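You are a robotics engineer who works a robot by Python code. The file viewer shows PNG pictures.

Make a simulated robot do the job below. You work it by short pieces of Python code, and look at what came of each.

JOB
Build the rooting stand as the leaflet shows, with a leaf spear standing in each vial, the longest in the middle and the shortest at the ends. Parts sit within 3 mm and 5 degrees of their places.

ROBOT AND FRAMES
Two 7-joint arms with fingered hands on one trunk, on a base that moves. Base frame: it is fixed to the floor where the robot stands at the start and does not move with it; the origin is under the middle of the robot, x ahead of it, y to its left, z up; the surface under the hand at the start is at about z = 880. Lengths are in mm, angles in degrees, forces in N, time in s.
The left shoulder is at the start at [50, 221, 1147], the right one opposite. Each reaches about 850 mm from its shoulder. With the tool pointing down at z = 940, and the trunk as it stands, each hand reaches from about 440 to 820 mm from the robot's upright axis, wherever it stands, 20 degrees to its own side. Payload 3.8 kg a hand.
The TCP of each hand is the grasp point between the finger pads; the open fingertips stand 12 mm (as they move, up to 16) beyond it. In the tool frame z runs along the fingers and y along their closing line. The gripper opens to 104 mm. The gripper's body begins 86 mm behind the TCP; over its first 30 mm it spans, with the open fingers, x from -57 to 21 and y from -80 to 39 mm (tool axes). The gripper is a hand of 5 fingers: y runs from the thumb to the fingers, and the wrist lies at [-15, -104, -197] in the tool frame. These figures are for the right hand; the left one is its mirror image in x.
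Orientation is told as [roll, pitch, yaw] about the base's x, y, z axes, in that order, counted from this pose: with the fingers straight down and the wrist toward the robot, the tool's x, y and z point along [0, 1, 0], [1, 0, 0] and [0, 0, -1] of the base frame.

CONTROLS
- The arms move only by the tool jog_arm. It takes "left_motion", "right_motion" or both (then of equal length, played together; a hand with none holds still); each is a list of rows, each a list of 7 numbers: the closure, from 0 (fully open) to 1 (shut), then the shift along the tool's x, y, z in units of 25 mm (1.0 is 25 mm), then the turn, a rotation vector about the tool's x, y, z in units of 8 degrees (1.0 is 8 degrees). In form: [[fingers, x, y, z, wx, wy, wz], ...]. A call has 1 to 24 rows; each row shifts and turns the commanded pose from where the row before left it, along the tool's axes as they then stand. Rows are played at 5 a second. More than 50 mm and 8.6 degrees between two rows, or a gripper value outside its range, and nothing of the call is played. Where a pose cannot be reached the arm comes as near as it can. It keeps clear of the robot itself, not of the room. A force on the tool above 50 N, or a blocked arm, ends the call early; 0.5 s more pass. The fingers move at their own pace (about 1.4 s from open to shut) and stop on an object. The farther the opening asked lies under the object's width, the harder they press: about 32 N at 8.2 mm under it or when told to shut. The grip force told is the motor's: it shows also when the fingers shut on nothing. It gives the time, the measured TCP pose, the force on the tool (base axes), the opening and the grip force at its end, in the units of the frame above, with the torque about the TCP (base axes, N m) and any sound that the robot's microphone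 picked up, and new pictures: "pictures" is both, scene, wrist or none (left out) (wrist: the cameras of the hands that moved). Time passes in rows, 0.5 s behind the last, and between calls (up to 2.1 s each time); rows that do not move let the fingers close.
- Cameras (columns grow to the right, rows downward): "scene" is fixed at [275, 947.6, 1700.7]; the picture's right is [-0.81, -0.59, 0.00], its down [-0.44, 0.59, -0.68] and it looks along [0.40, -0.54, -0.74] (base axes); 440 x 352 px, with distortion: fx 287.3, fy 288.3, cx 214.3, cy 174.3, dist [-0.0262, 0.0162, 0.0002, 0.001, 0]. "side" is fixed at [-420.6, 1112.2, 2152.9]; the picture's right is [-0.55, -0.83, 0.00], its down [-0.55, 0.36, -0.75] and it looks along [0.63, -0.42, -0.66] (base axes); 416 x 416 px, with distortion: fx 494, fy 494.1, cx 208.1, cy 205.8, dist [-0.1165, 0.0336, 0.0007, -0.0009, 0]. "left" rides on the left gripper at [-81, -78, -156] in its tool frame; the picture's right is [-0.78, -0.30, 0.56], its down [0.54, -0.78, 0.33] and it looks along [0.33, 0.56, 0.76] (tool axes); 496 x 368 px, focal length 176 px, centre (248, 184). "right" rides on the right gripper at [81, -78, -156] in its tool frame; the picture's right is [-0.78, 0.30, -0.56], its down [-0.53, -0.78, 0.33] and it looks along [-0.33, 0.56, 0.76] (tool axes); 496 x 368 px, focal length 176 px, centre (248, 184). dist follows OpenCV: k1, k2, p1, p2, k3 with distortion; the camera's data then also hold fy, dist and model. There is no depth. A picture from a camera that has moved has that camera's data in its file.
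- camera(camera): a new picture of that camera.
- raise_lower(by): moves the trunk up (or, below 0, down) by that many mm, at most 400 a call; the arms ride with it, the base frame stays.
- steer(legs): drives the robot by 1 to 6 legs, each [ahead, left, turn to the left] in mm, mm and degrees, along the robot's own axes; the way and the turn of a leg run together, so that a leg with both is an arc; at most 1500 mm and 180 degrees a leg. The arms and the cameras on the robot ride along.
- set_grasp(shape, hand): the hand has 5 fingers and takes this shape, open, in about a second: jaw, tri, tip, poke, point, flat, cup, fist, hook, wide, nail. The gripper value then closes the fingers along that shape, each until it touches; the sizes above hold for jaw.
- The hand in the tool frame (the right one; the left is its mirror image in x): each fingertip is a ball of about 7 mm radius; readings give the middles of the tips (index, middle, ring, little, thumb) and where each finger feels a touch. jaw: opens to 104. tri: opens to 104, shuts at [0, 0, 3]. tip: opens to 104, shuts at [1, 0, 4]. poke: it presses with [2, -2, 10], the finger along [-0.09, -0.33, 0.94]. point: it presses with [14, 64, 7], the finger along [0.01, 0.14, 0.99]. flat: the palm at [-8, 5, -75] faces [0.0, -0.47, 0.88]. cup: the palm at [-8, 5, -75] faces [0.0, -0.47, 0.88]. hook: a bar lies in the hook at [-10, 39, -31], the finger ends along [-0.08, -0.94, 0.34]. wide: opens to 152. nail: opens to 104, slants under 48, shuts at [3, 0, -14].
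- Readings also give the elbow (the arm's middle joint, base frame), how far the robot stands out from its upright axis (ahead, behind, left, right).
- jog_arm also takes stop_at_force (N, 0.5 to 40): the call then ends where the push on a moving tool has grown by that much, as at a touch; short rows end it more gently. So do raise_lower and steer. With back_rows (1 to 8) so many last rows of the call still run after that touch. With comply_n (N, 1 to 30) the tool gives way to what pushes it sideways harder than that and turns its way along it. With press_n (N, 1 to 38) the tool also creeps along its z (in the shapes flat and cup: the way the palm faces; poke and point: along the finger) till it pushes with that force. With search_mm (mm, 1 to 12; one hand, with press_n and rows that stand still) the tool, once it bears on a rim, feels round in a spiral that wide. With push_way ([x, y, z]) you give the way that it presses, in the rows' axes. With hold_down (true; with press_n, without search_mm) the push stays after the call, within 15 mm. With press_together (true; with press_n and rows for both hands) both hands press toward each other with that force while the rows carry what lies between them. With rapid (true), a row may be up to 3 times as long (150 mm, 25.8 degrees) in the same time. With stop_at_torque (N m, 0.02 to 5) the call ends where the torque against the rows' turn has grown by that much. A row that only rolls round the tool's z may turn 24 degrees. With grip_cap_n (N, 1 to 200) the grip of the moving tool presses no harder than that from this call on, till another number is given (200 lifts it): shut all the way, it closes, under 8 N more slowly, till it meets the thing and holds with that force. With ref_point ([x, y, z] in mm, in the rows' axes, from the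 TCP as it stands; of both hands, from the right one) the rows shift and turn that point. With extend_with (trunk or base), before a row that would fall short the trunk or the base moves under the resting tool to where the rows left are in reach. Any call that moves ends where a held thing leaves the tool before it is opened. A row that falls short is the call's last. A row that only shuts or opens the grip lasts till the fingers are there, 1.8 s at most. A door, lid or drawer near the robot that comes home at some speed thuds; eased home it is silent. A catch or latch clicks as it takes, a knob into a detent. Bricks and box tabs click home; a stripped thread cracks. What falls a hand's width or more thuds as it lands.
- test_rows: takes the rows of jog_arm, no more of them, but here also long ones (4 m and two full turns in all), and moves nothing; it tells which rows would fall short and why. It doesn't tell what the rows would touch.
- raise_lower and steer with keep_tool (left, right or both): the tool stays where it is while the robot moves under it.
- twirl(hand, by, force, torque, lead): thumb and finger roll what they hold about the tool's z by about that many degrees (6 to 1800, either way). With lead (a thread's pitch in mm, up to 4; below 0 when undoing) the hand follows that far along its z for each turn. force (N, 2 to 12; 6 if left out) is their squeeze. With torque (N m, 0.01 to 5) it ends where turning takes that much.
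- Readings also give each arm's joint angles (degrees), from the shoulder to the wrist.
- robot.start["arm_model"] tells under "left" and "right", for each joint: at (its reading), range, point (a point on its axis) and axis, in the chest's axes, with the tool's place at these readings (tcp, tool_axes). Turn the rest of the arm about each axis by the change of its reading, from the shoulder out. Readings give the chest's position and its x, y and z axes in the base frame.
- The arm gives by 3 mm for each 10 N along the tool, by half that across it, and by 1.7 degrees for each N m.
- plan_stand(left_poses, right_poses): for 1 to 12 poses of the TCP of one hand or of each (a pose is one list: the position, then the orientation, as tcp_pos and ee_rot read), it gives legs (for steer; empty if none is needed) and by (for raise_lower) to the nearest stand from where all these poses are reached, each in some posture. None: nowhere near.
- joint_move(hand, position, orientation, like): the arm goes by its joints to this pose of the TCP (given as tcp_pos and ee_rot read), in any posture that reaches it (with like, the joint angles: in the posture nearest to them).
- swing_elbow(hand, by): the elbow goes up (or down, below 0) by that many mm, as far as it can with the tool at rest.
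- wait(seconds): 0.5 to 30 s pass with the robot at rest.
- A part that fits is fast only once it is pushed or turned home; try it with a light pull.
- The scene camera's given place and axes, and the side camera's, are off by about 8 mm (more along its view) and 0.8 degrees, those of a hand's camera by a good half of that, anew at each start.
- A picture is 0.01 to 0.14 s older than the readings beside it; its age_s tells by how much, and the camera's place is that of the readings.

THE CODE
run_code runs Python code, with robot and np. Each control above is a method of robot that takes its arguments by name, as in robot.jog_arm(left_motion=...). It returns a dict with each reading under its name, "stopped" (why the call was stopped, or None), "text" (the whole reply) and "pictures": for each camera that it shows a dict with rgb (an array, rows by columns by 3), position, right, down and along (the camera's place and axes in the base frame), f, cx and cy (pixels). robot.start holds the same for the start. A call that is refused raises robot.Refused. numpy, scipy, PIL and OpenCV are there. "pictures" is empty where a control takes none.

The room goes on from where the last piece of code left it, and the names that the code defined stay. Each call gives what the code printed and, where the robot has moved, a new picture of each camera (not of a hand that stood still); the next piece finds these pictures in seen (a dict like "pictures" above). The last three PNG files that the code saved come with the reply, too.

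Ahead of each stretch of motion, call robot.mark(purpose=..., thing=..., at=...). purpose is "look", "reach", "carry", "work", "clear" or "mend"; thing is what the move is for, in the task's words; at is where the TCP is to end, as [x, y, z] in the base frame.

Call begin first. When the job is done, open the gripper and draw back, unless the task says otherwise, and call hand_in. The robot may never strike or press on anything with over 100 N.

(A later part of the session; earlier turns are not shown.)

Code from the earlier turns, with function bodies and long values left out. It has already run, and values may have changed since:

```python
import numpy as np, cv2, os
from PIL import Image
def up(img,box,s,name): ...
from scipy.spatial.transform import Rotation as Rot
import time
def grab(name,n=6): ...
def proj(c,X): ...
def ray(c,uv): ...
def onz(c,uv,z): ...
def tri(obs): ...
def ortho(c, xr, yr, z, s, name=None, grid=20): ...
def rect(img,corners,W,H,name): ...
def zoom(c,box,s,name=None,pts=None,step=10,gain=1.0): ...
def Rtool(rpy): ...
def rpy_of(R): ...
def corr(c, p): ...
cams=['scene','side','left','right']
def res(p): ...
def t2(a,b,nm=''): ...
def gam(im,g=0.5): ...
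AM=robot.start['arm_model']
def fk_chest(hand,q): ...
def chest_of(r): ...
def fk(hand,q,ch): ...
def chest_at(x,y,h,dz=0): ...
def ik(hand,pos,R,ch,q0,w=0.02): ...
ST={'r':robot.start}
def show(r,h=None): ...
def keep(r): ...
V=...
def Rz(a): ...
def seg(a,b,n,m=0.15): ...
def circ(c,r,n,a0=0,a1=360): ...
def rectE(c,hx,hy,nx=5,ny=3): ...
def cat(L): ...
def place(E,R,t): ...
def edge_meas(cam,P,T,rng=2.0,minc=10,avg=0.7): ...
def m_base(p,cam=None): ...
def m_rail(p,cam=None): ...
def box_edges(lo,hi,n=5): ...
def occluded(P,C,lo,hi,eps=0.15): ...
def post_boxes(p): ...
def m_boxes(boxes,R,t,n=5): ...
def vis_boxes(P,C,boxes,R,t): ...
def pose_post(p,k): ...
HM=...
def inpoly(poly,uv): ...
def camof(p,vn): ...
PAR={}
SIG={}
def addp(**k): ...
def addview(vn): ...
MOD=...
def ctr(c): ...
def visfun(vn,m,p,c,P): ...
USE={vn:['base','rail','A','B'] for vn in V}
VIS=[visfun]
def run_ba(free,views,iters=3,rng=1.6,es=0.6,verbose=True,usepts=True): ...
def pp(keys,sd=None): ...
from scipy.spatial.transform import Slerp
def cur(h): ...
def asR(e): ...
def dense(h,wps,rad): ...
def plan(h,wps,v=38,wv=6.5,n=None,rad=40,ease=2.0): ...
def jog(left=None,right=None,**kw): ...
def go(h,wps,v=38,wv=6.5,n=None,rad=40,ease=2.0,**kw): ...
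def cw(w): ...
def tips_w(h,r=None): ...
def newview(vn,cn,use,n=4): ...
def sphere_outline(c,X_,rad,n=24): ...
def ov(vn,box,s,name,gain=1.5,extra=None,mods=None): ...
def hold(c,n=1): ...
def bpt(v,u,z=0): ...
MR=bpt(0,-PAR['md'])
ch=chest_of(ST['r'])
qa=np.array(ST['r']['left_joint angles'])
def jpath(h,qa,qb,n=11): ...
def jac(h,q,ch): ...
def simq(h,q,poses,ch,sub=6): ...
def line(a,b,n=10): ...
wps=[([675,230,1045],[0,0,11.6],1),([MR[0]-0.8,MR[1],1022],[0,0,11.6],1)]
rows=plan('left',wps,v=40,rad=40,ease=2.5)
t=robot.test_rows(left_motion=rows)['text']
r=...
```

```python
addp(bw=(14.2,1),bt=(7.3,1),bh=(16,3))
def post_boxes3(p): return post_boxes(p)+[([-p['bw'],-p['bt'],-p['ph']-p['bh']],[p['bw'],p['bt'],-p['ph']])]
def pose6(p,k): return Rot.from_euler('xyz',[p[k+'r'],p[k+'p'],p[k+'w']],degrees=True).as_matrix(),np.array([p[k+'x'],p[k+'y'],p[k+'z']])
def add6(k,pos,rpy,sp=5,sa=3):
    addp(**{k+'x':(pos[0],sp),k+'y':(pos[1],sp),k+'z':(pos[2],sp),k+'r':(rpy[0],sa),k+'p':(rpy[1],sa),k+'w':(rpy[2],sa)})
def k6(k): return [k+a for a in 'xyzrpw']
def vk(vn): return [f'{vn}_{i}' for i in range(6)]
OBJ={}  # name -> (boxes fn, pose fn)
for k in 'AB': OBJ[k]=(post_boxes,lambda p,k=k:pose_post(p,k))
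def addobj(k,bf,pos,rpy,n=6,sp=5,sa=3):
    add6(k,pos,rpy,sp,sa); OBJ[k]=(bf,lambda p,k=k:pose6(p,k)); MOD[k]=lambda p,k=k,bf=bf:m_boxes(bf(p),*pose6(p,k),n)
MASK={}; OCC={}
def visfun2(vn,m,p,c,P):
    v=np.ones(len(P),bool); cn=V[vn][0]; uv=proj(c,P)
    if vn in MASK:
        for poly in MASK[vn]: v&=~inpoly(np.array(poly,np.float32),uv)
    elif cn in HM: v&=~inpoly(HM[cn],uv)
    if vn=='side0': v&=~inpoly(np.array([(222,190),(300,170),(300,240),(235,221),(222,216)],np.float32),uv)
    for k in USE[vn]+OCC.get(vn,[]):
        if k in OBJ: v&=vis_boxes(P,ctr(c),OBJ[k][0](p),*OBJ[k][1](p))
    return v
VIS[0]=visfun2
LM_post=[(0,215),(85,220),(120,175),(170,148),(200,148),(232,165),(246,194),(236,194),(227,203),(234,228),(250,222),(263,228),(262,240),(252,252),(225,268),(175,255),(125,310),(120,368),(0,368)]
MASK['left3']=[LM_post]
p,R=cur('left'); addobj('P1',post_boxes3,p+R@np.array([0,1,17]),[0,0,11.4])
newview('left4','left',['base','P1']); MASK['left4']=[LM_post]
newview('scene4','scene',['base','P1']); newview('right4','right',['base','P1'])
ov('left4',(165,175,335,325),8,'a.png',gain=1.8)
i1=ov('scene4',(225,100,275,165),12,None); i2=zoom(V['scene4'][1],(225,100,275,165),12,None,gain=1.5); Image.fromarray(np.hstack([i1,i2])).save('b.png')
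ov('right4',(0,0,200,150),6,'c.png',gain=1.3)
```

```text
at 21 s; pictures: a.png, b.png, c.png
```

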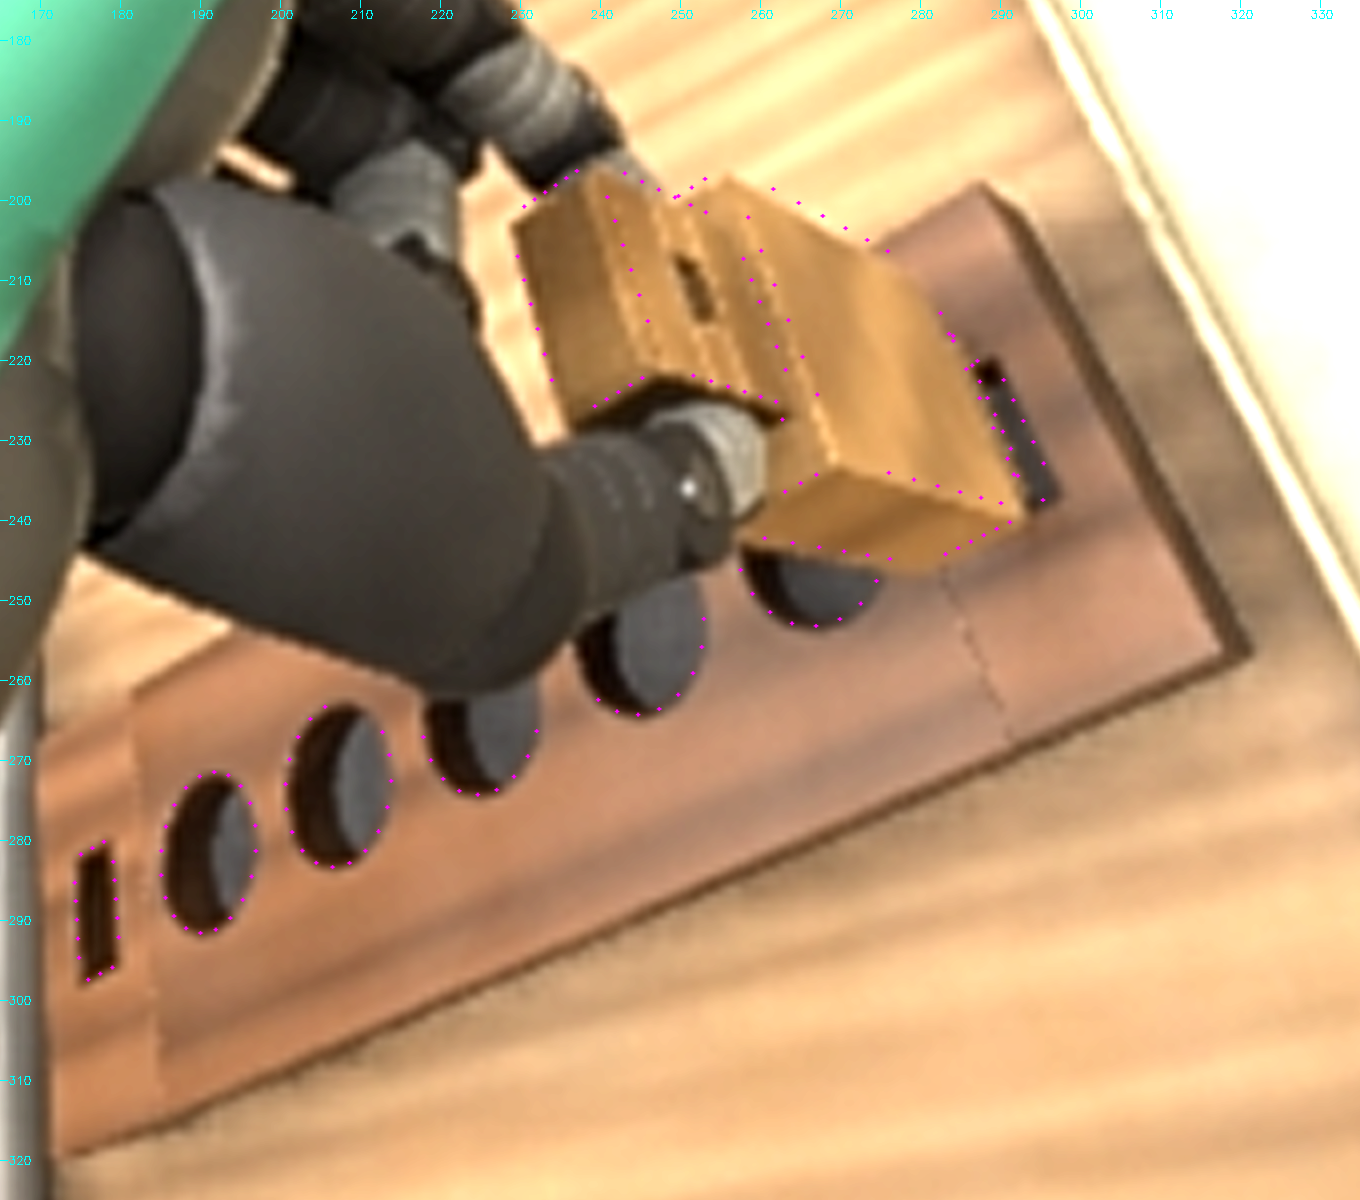

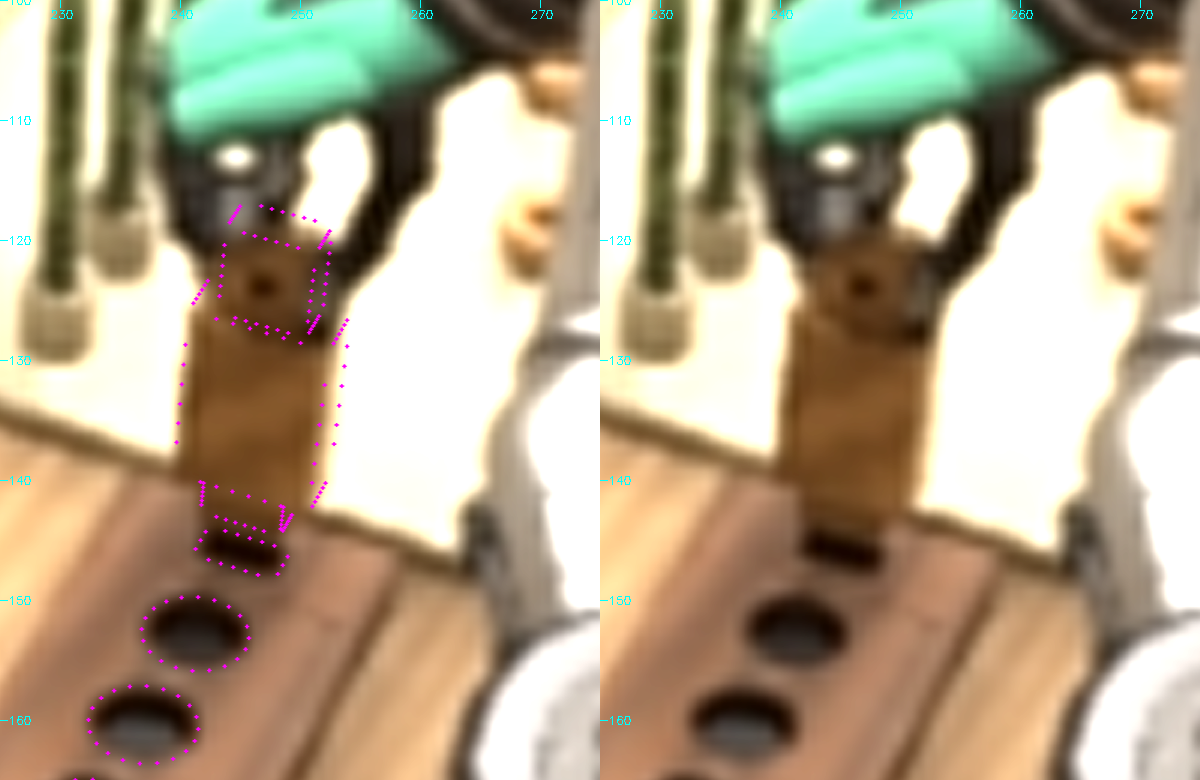

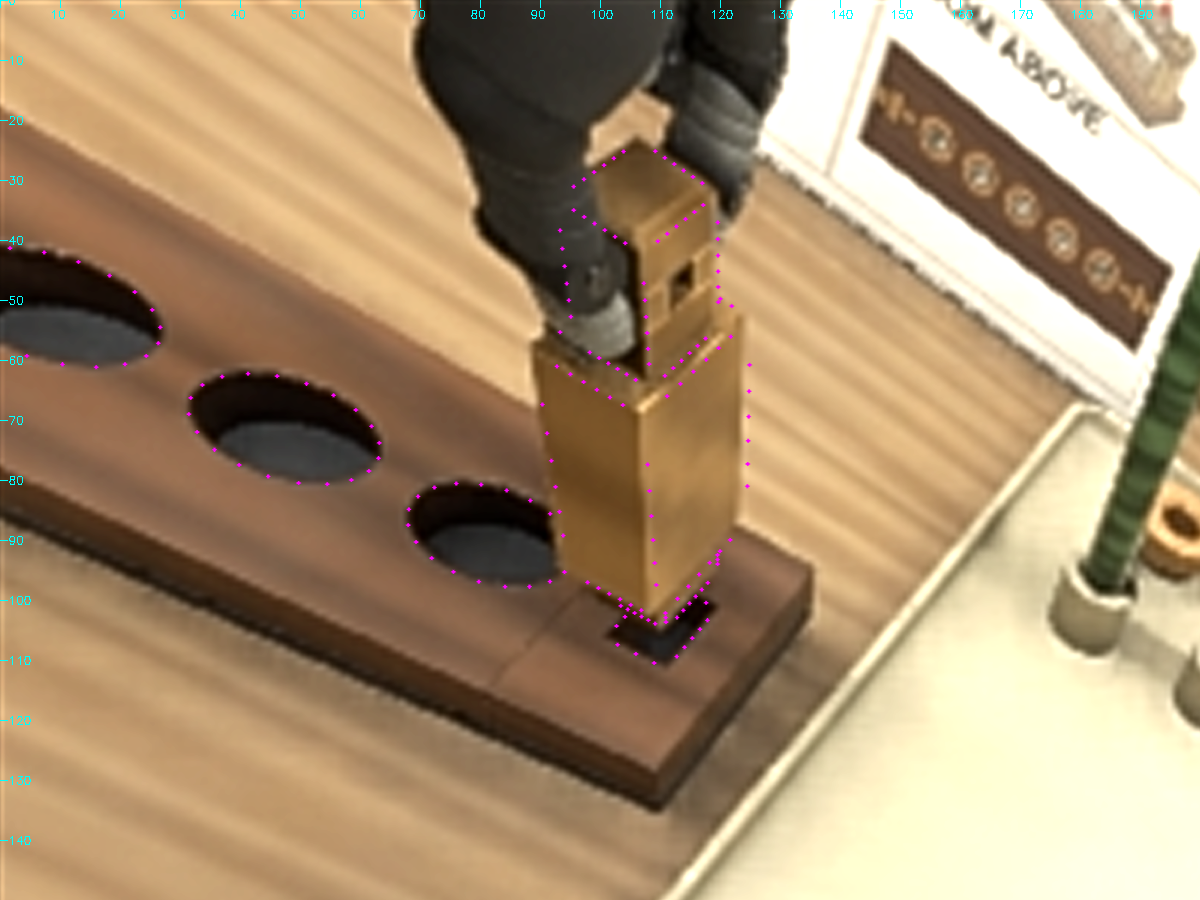

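```python
MASK['right4']=[HM['right'],[(60,0),(100,0),(101,36),(106,42),(106,61),(99,62),(88,55),(75,40)]]
MASK['scene4']=[[(235,95),(265,95),(258,122),(252,130),(250,121),(243,120),(240,124)],[(262,100),(440,100),(440,352),(262,352)]]
USE['left3']=['rail','A']; OCC['left3']=['B']
core=[f'{c}{i}' for c in cams for i in range(6)]+['sc','bx','by','bz','byaw','rH','md','bma','bmb','pw','pt','ph','tw','tt','th','bw','bt','bh']
for vn in ['left3','left4','right4']:
    for i in range(6): SIG[f'{vn}_{i}']=(0,[.4,.4,.4,.08,.08,.08][i])
sd=run_ba(k6('P1')+vk('left4')+vk('right4'),['left4','scene4','right4'],iters=3,rng=2.5)
t=time.time(); sd=run_ba(list(PAR),list(V),iters=2,rng=2.0); print(time.time()-t)
pp(core+k6('P1')+['Ax','Ay','Ayaw','rx','ry','rz','ryaw']+vk('left4')+vk('right4')+vk('left3'),sd)
def rel_base(Pw): return Rz(PAR['byaw']).T@(np.array(Pw)-bpt(0,0))
R_,t_=pose6(PAR,'P1'); foot=t_+R_@[0,0,-PAR['ph']-PAR['bh']]; print('foot in base frame',rel_base(foot)-[0,-PAR['md'],0],'top',rel_base(t_)-[0,-PAR['md'],0])
ov('left4',(215,185,315,275),10,'a.png',gain=1.6); ov('right4',(70,15,150,125),10,'b.png',gain=1.3)
```

```text
left4 base 87 med|r| px 0.12; left4 P1 76 med|r| px 0.29; scene4 base 132 med|r| px 0.14; scene4 P1 80 med|r| px 0.29; right4 base 59 med|r| px 0.08; right4 P1 91 med|r| px 0.35; 
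scene0 base 132 med|r| px 0.14; scene0 rail 166 med|r| px 0.11; scene0 A 73 med|r| px 0.14; scene0 B 78 med|r| px 0.12; side0 base 85 med|r| px 0.11; side0 rail 163 med|r| px 0.1; side0 A 74 med|r| px 0.15; side0 B 77 med|r| px 0.14; left0 base 132 med|r| px 0.16; left0 rail 59 med|r| px 0.1; right0 base 114 med|r| px 0.09; left1 base 84 med|r| px 0.07; left1 rail 154 med|r| px 0.11; left1 A 76 med|r| px 0.2; left1 B 57 med|r| px 0.18; right1 base 105 med|r| px 0.18; right1 rail 31 med|r| px 0.09; right1 A 5 med|r| px 0.16; left2 rail 102 med|r| px 0.13; left2 A 81 med|r| px 0.24; left2 B 72 med|r| px 0.2; right2 base 69 med|r| px 0.11; left3 rail 54 med|r| px 0.28; left3 A 74 med|r| px 0.17; left4 base 87 med|r| px 0.11; left4 P1 74 med|r| px 0.23; scene4 base 132 med|r| px 0.14; scene4 P1 80 med|r| px 0.21; right4 base 59 med|r| px 0.08; right4 P1 93 med|r| px 0.19; 
41.75038146972656
scene0=-4.13±1.90, scene1=3.38±1.78, scene2=1.26±1.14, scene3=-0.26±0.10, scene4=0.32±0.11, scene5=-0.05±0.09, side0=2.36±3.33, side1=4.15±3.52, side2=-1.17±2.08, side3=0.54±0.12, side4=0.62±0.11, side5=0.02±0.08, left0=2.80±0.65, left1=1.84±0.73, left2=0.76±1.08, left3=-0.06±0.07, left4=-0.10±0.06, left5=-0.04±0.06, right0=2.37±1.07, right1=0.47±1.02, right2=-3.45±1.05, right3=0.01±0.11, right4=-0.32±0.10, right5=-0.08±0.07, sc=1.00±0.00, bx=661.83±0.71, by=303.72±0.68, bz=904.69±1.07, byaw=11.54±0.08, rH=17.83±0.05, md=137.85±0.15, bma=14.91±0.20, bmb=8.03±0.14, pw=23.77±0.13, pt=10.68±0.09, ph=68.69±0.49, tw=14.93±0.10, tt=7.74±0.07, th=32.86±0.29, bw=15.13±0.38, bt=8.16±0.36, bh=16.77±0.83, P1x=690.09±0.76, P1y=169.40±0.75, P1z=1005.93±1.11, P1r=0.37±0.23, P1p=0.83±0.26, P1w=11.37±0.38, Ax=648.55±0.60, Ay=685.05±0.66, Ayaw=8.32±0.27, rx=516.18±0.58, ry=636.12±0.66, rz=904.26±1.06, ryaw=9.36±0.08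, left4_0=-0.15±0.35, left4_1=-0.10±0.36, left4_2=0.08±0.36, left4_3=-0.01±0.07, left4_4=-0.02±0.07, left4_5=-0.02±0.07, right4_0=-0.14±0.36, right4_1=0.12±0.36, right4_2=-0.04±0.37, right4_3=-0.01±0.06, right4_4=-0.02±0.06, right4_5=-0.02±0.06, left3_0=-0.78±0.28, left3_1=-0.12±0.29, left3_2=0.30±0.31, left3_3=-0.02±0.07, left3_4=-0.10±0.07, left3_5=0.00±0.06
foot in base frame [-0.41  1.14 15.79] top [  0.82   0.59 101.23]
at 21 s; pictures: a.png, b.png
```

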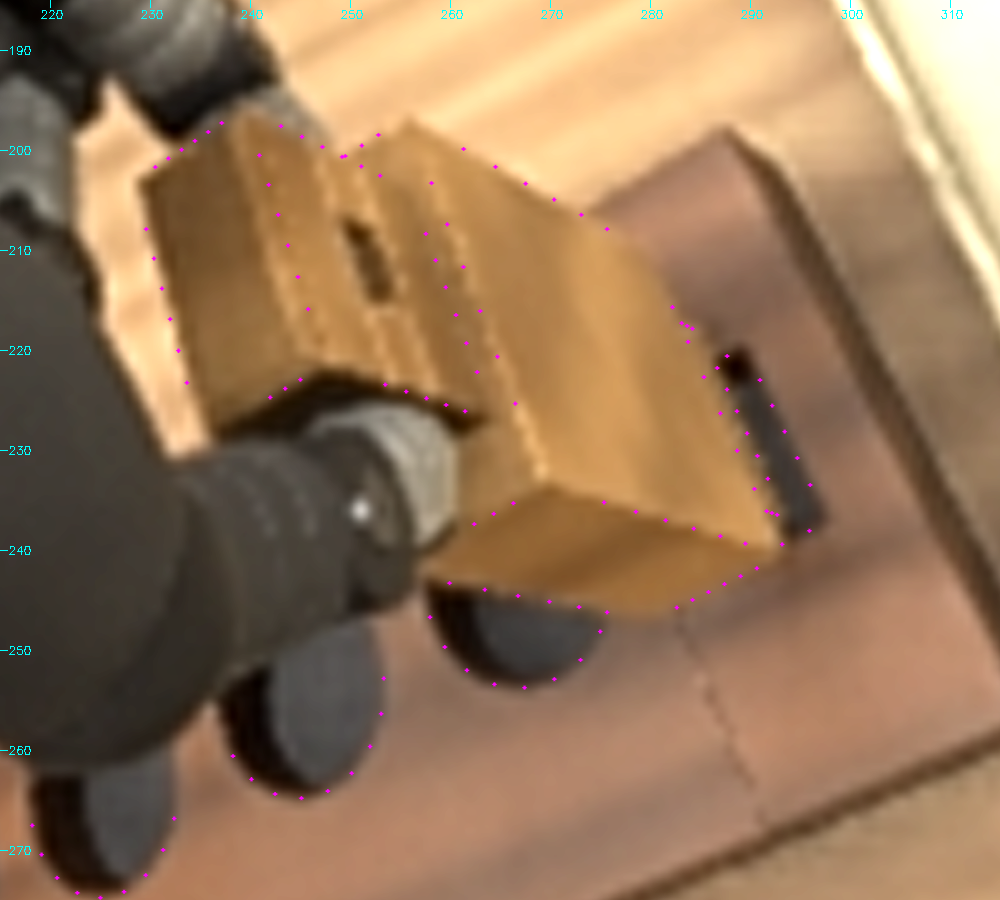

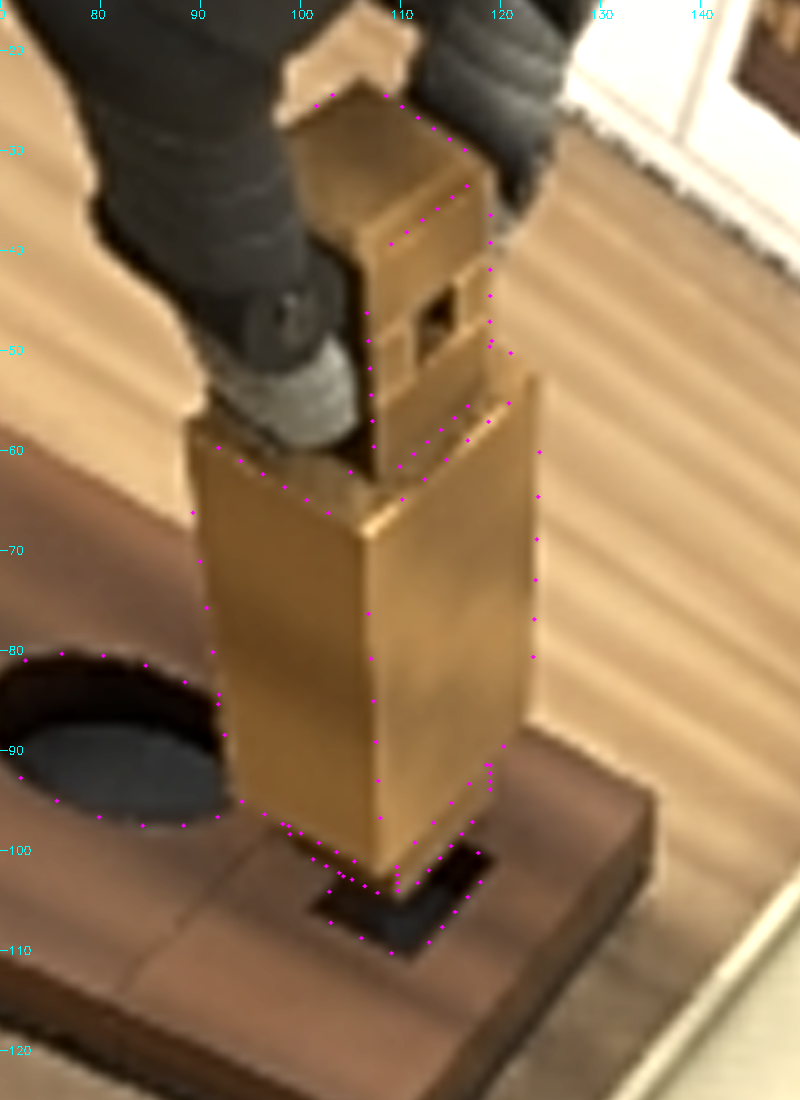

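```python
def tool_for(h,Robj,tobj,Rdes,tdes,tool=None):
    p,R=tool or cur(h); D=Rdes@Robj.T; return tdes+D@(p-tobj), D@R
Rb=Rz(PAR['byaw']); seat=bpt(0,-PAR['md'],PAR['ph'])
T1=lambda dz,dv=0,du=0: tool_for('left',R_,t_,Rb,seat+Rb@[dv,du,dz])
pa,Ra=T1(23); pb,_=T1(-1.5); print(pa,pb,rpy_of(Ra))
robot.mark(purpose='work',thing='post',at=[float(x) for x in pb])
rows=plan('left',[(pa,Ra,1)],n=3,ease=1)
d=Ra.T@(pb-pa)/25/8
rows+=[[1]+list(map(float,d))+[0,0,0]]*8
r=jog(left=rows,stop_at_force=6)
```

```text
[ 688.25  166.51 1014.05] [688.25 166.51 989.55] [-0.27 -0.93 11.57]
left pos [688.3, 168.0, 991.3] rot [-0.4, -0.9, 11.5] F [0.6, 0.5, 2.6] T [-0.02, 0.03, 0.01] w 24.2 gf 23.5
   q [97.2, -1.2, -82.2, 75.6, 50.0, -89.4, 77.8] el [429.4, 452.4, 1146.3] tips [[-0.2, 19.3, 3.2], [8.7, -3.0, -59.1], [25.1, -3.4, -66.2], [37.4, -6.2, -70.9], [1.1, -18.9, 3.3]]
{'left_touch': [[0.9, 16.7, 2.9], None, None, None, [0.1, -14.4, 3.2]], "left joints allow a turn about the tool's z of": [120.0, -40.0]}
at 23 s; pictures: scene, left, side
```

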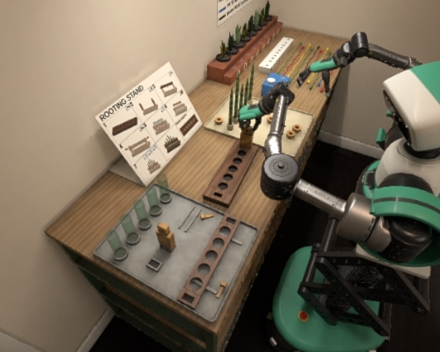

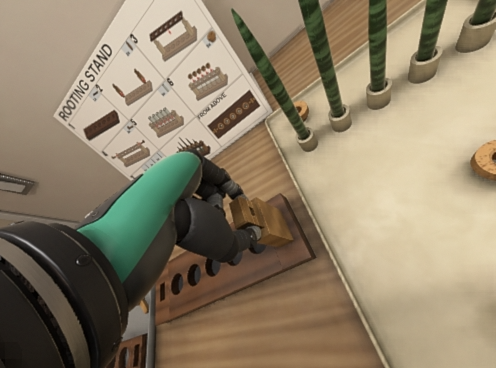

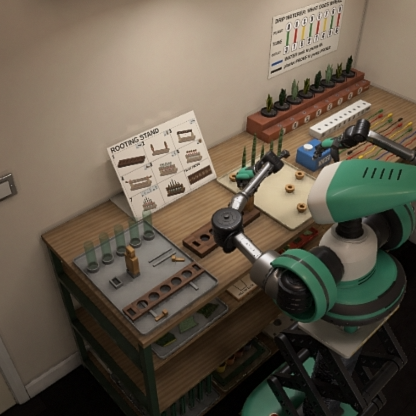

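```python
r=jog(left=hold(1,5),press_n=14); print(r['text'][-600:])
c=newview('right5','right',['base'])
zoom(c,(60,20,160,140),9,'a.png',gain=1.3)
```

```text
left pos [687.9, 167.9, 989.2] rot [-0.6, -1.1, 11.5] F [0.3, 0.7, 13.6] T [0.01, 0.0, 0.0] w 24.3 gf 24.1
   q [97.0, -1.2, -82.3, 75.7, 49.6, -89.1, 78.0] el [431.6, 451.7, 1147.1] tips [[-0.1, 19.8, 2.8], [9.0, -3.0, -58.0], [25.1, -3.4, -66.2], [37.4, -6.2, -70.9], [0.7, -17.7, 3.0]]
{'left_mean force': [-0.13, 0.56, 10.13], 'left_touch': [[0.9, 15.2, 3.4], None, None, None, [0.7, -14.2, 2.2]], 'right_mean force': [0.13, 0.0, 0.05], "left joints allow a turn about the tool's z of": [120.0, -40.0]}
width: 103.8
right_finger_force: 0.1
right_shape: jaw
right_fingertips: [[6.5, 57.7, 3.1], [-11.0, 59.0, 3.7], [-27.7, 58.9, 0.2], [-43.0, 57.1, -18.5], [0.0, -59.4, 1.8]]
right_joint angles: [91.6, 104.3, -56.0, 131.8, -91.3, 79.1, -144.1]
right_elbow: [197.6, -284.2, 1167.2]
left joints allow a turn about the tool's z of: [120.0, -40.0]
trunk travel left (down, up): [-225.0, 231.0]
robot x, y, heading: [121.4, 221.8, 8.0]
stands out: [600.0, 390.0, 359.0, 580.0]
chest position: [130.2, 223.2, 1152.4]
chest axes: [[0.9801, 0.1411, -0.1395], [-0.1426, 0.9898, -0.0004], [0.138, 0.0203, 0.9902]]
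at 25 s; pictures: scene, side, a.png
```

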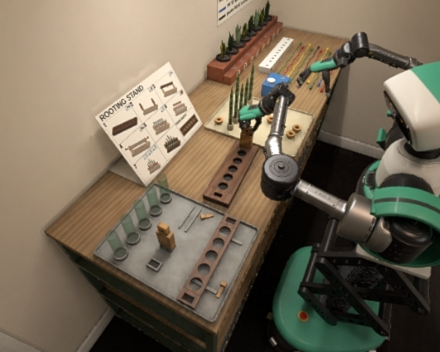

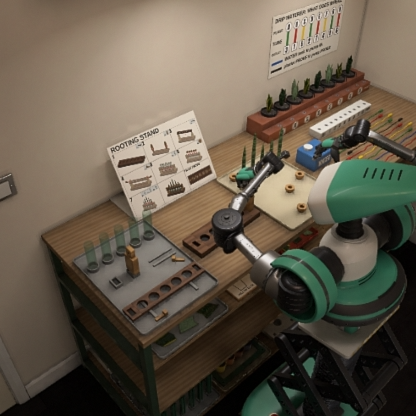

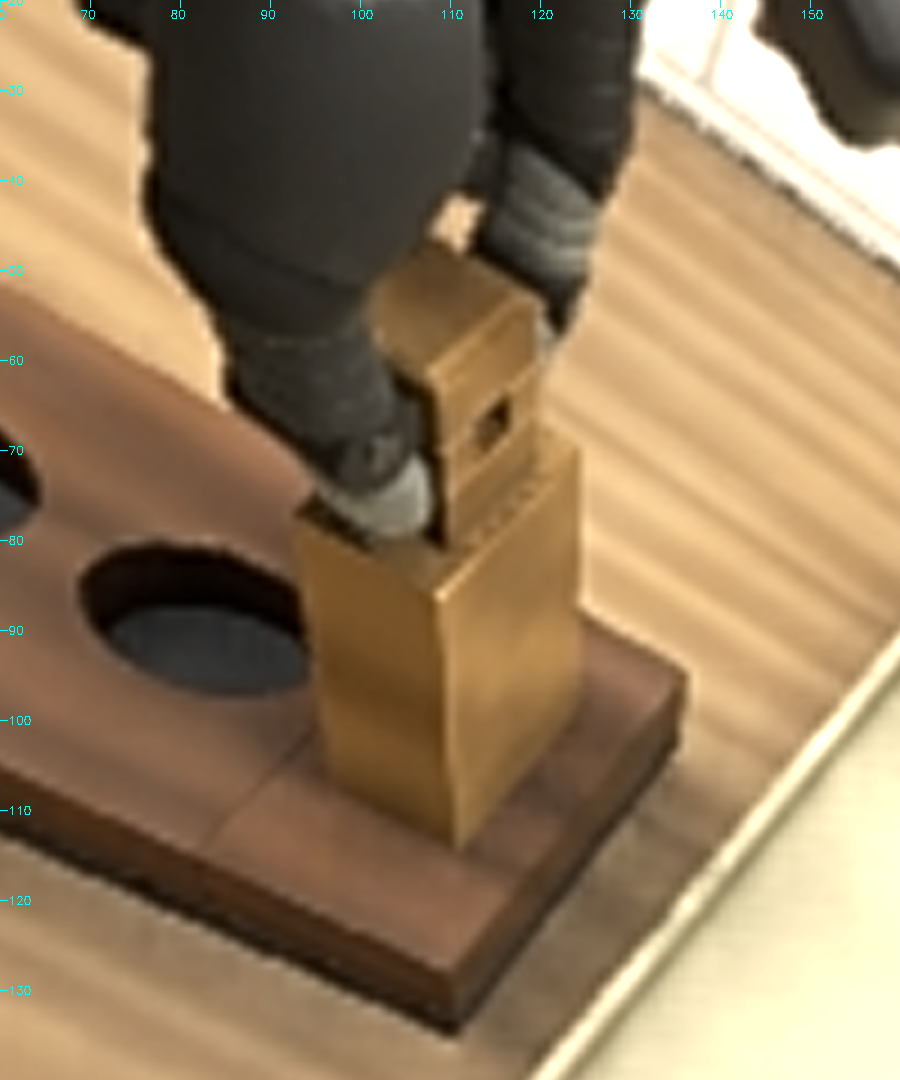

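```python
addobj('P1s',post_boxes,bpt(0,-PAR['md'],PAR['ph']),[0,0,PAR['byaw']])
USE['right5']=['base','P1s']; MASK['right5']=[HM['right'],[(60,0),(104,0),(103,58),(109,63),(109,81),(101,82),(92,76),(75,60)]]
newview('left5','left',['base','P1s']); MASK['left5']=[LM_post]
sd=run_ba(k6('P1s')+vk('right5')+vk('left5'),['right5','left5'],iters=3,rng=2.5); pp(k6('P1s')+vk('left5'),sd); print(rel_base(pose6(PAR,'P1s')[1])-[0,-PAR['md'],PAR['ph']])
r=jog(left=[[1,0,0,-2.5/25,0,0,0],[1,0,0,-2.5/25,0,0,0]]+hold(1,3))
```

```text
right5 base 50 med|r| px 0.12; right5 P1s 69 med|r| px 0.16; left5 base 75 med|r| px 0.12; left5 P1s 67 med|r| px 0.21; 
P1sx=688.85±0.41, P1sy=168.06±0.43, P1sz=975.52±0.72, P1sr=-0.29±0.21, P1sp=0.08±0.25, P1sw=11.51±0.41, left5_0=-0.58±0.22, left5_1=-0.24±0.23, left5_2=-0.09±0.27, left5_3=0.02±0.04, left5_4=-0.12±0.04, left5_5=0.06±0.05
[-0.66 -0.48  2.13]
left pos [687.7, 167.1, 990.4] rot [-0.4, -1.0, 11.4] F [0.6, 0.1, 5.0] T [0.03, 0.03, -0.05] w 24.2 gf 23.8
   q [97.0, -1.1, -82.1, 75.9, 49.8, -89.5, 77.8] el [433.4, 453.5, 1147.7] tips [[-0.1, 19.8, 2.8], [9.0, -3.0, -58.0], [25.1, -3.4, -66.2], [37.4, -6.2, -70.9], [0.4, -19.7, 3.1]]
{'left_mean force': [0.71, -0.16, 4.72], 'left_touch': [[-0.3, 15.8, 3.0], None, None, None, [-0.1, -13.6, 3.2]], 'right_mean force': [0.25, -0.07, -0.1], "left joints allow a turn about the tool's z of": [120.0, -40.0]}
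at 26 s; pictures: scene, side
```

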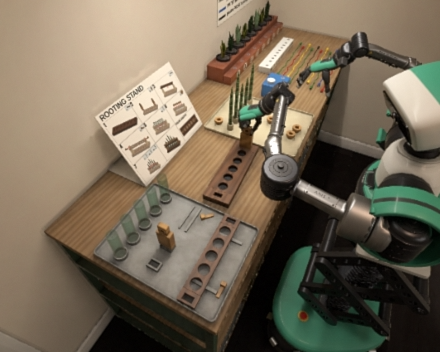

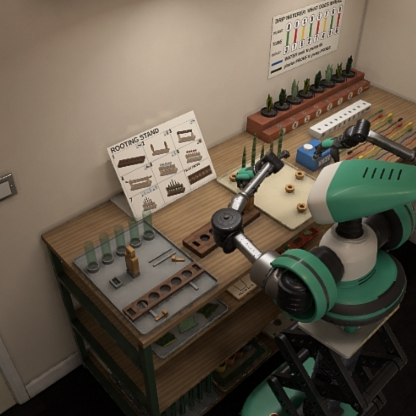

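```python
newview('scene6','scene',['base','P1s'],6); newview('right6','right',['base','P1s']); newview('left6','left',['base','P1s'])
MASK['left6']=[LM_post]; MASK['right6']=MASK['right5']
MASK['scene6']=[[(235,95),(265,95),(258,128),(252,137),(250,128),(243,127),(238,131)],[(262,100),(440,100),(440,352),(262,352)]]
sd=run_ba(k6('P1s')+vk('right6')+vk('left6'),['right6','left6','scene6'],iters=3,rng=2.0); pp(k6('P1s')+vk('left6'),sd); print(rel_base(pose6(PAR,'P1s')[1])-[0,-PAR['md'],PAR['ph']])
i1=ov('scene6',(225,110,275,165),12,None,gain=1.2); i2=zoom(V['scene6'][1],(225,110,275,165),12,None,gain=1.2); Image.fromarray(np.hstack([i1,i2])).save('a.png')
ov('right6',(70,35,150,135),11,'b.png',gain=1.3); ov('left6',(215,185,315,275),10,'c.png',gain=1.6)
```

```text
right6 base 49 med|r| px 0.08; right6 P1s 65 med|r| px 0.18; left6 base 75 med|r| px 0.13; left6 P1s 73 med|r| px 0.29; scene6 base 116 med|r| px 0.13; scene6 P1s 62 med|r| px 0.27; 
P1sx=689.00±0.26, P1sy=169.15±0.27, P1sz=974.25±0.44, P1sr=-0.11±0.20, P1sp=0.12±0.24, P1sw=11.57±0.40, left6_0=-0.69±0.22, left6_1=-0.29±0.23, left6_2=-0.01±0.27, left6_3=0.04±0.04, left6_4=-0.13±0.04, left6_5=0.04±0.05
[-0.29  0.56  0.87]
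at 26 s; pictures: a.png, b.png, c.png
```

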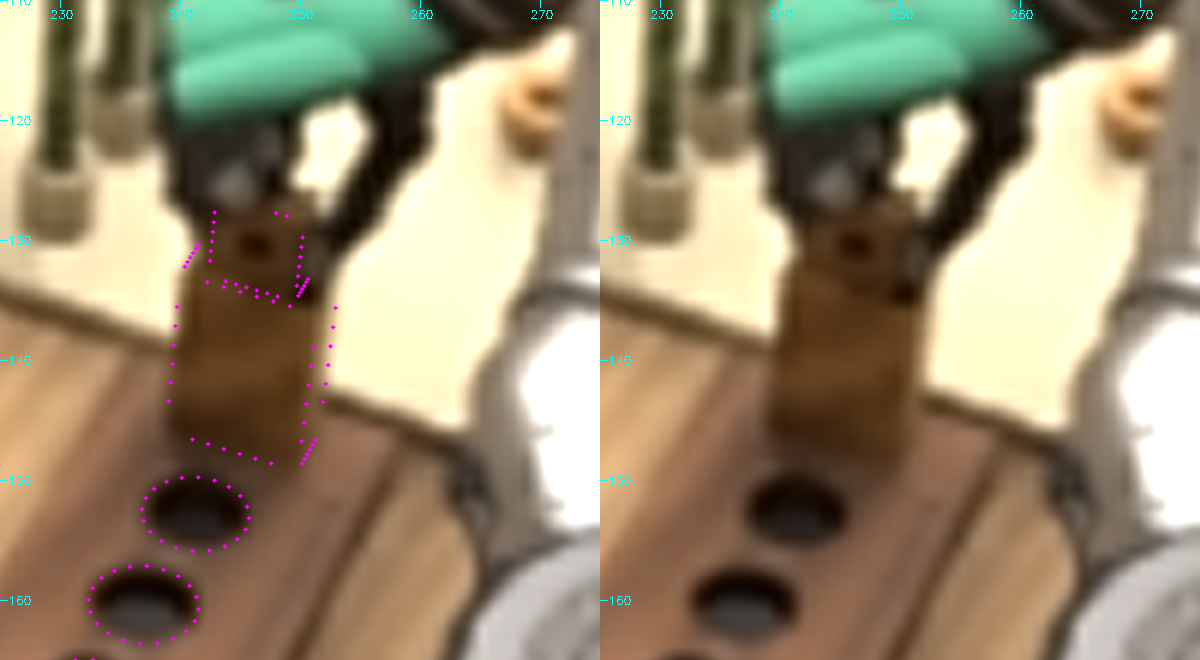

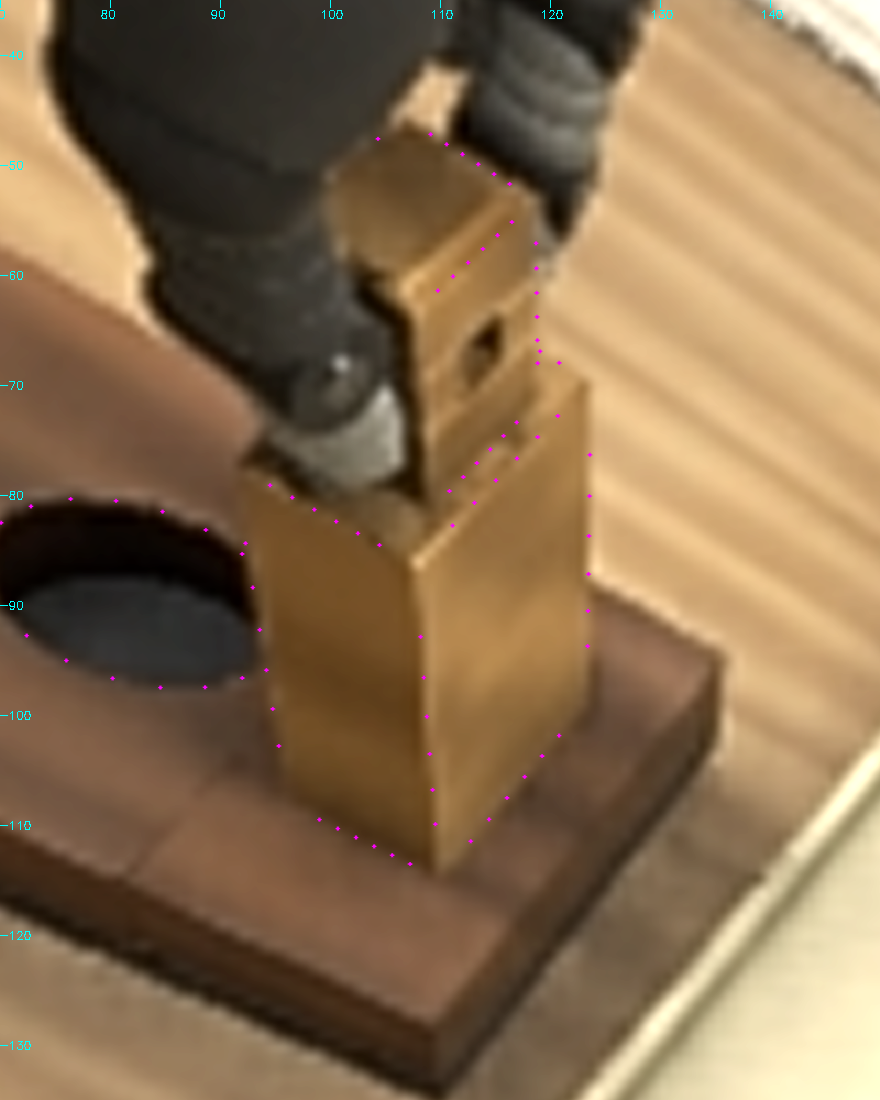

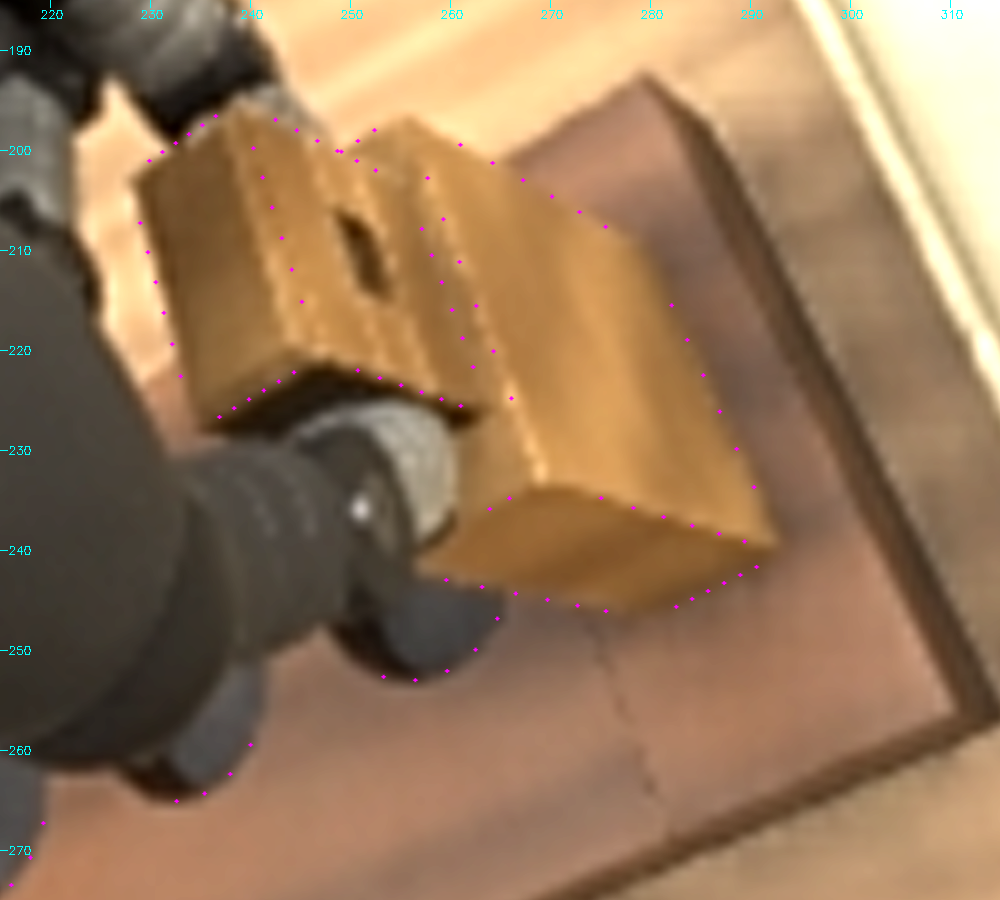

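```python
r=jog(left=[[1,0,0,-2.2/25,0,0,0],[1,0,0,-2.2/25,0,0,0]]+hold(1,3))
```

```text
left pos [687.4, 167.8, 991.4] rot [-0.3, -0.9, 11.5] F [-0.2, -0.3, -1.0] T [0.05, -0.01, 0.01] w 23.9 gf 23.1
   q [97.1, -1.3, -81.9, 75.7, 49.9, -89.6, 77.6] el [428.9, 452.4, 1147.0] tips [[-0.1, 19.8, 2.8], [9.4, -2.9, -59.0], [25.1, -3.4, -66.2], [37.4, -6.2, -70.9], [0.4, -19.7, 3.1]]
{'left_mean force': [-0.42, -0.04, -0.37], 'left_touch': [[0.4, 16.7, 3.3], None, None, None, [0.0, -14.3, 2.8]], 'right_mean force': [0.04, 0.44, 0.02], "left joints allow a turn about the tool's z of": [110.0, -40.0]}
at 27 s; pictures: scene, side
```

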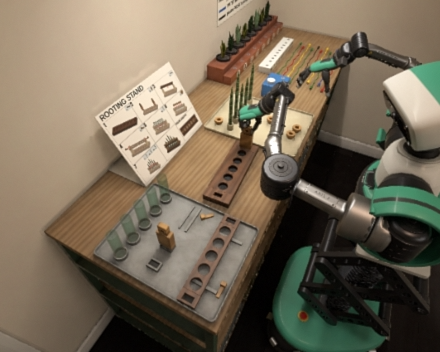

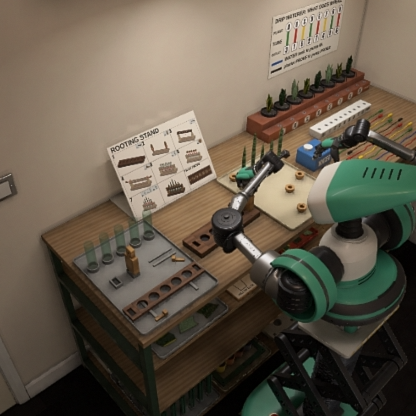

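```python
def sim(h,poses=None):
    q=simq(h,ST['r'][h+'_joint angles'],poses or plan.poses,chest_of(ST['r']),3); rg=np.array(AM[h]['range'])
    print('q end',np.round(q[-1]),'min',np.round(q.min(0)),'max',np.round(q.max(0)))
    return q
p,R=cur('left')
robot.mark(purpose='clear',thing='post',at=[float(p[0]),float(p[1]),1035])
r=jog(left=hold(cw(48)))
tgt=np.array([PAR['Ax'],PAR['Ay'],991.0])-Rz(8.3)@np.array([0.3,0.2,0])
p,R=cur('left')
rows=plan('left',[(p+[0,0,50],None,cw(50)),([tgt[0],tgt[1],1050],[0,0,8.3],cw(52)),(tgt,[0,0,8.3],cw(48))],v=42,rad=[22,25],ease=2.5)
print(len(rows)); print(np.array([p for p,_ in plan.poses])); sim('left'); print(robot.test_rows(left_motion=rows)['text'])
```

```text
left pos [687.4, 167.8, 991.6] rot [-0.3, -0.9, 11.5] F [-0.3, 0.7, 0.3] T [-0.01, 0.0, -0.01] w 47.7 gf 0.0
   q [97.1, -1.3, -81.9, 75.7, 49.9, -89.7, 77.6] el [428.9, 452.4, 1147.0] tips [[0.9, 31.0, 4.3], [8.9, -3.9, -48.0], [24.5, -5.8, -55.9], [37.3, -8.1, -63.0], [-0.5, -32.4, 3.0]]
{'left_mean force': [-0.02, 0.08, -0.25], 'right_mean force': [-0.15, -0.03, 0.26], "left joints allow a turn about the tool's z of": [110.0, -40.0]}
18
[[ 687.4   167.8   996.7 ]
 [ 687.39  167.91 1022.55]
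 [ 685.3   195.59 1042.05]
 [ 682.33  234.82 1042.69]
 [ 679.36  274.04 1043.33]
 [ 676.39  313.27 1043.96]
 [ 673.43  352.5  1044.6 ]
 [ 670.46  391.72 1045.24]
 [ 667.49  430.95 1045.88]
 [ 664.52  470.17 1046.51]
 [ 661.55  509.4  1047.15]
 [ 658.59  548.62 1047.79]
 [ 655.62  587.85 1048.42]
 [ 652.65  627.07 1049.06]
 [ 649.68  666.28 1049.22]
 [ 648.28  684.81 1020.34]
 [ 648.28  684.81  995.48]
 [ 648.28  684.81  991.  ]]
q end [ 87.  71. -69.  93.  73. -66.  23.] min [ 87.  -2. -82.  75.  50. -93.  22.] max [101.  71. -67. 104.  74. -66.  77.]
every row is in reach
left fingertips at the last pose, as now bent (base frame): [[677.0, 689.0, 986.0], [641.0, 693.0, 1038.0], [637.0, 709.0, 1046.0], [633.0, 720.0, 1053.0], [615.0, 680.0, 988.0]]
at 29 s; pictures: scene, left, side
```

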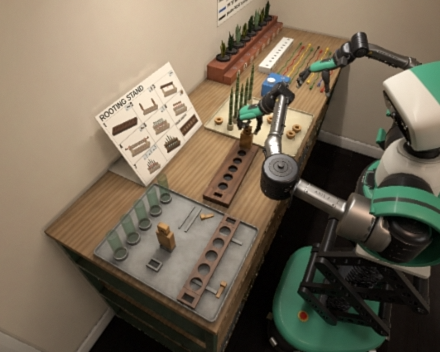

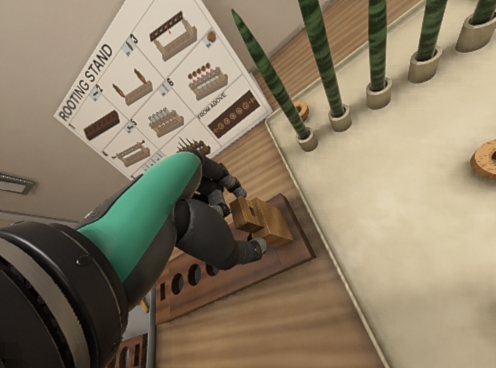

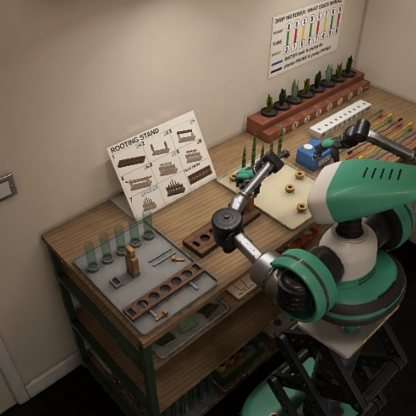

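```python
robot.mark(purpose='reach',thing='post',at=[float(x) for x in tgt])
r=jog(left=rows)
print(tips_w('left')[[0,4]].mean(0),PAR['Ax'],PAR['Ay'])
newview('left7','left',['rail','A']); MASK['left7']=[[(0,215),(85,220),(120,175),(170,148),(200,148),(232,160),(248,190),(240,198),(227,203),(234,228),(250,234),(268,238),(268,252),(255,264),(225,272),(175,255),(125,310),(120,368),(0,368)]]
ov('left7',(200,150,340,280),8,'a.png')
```

```text
left pos [647.4, 684.3, 992.1] rot [-0.4, 0.2, 8.8] F [-0.5, 0.7, 0.7] T [0.03, 0.01, -0.01] w 47.4 gf 0.1
   q [89.3, 71.4, -72.8, 93.3, 73.8, -64.8, 24.0] el [217.0, 731.7, 1138.6] tips [[0.9, 31.0, 4.3], [9.1, -3.7, -46.3], [26.0, -7.2, -55.3], [35.6, -8.0, -60.5], [-0.5, -32.4, 3.0]]
{"left joints allow a turn about the tool's z of": [90.0, -140.0]}
[646.67 684.36 988.45] 648.5490694098391 685.0484098570575
at 33 s; pictures: scene, left, side, a.png
```

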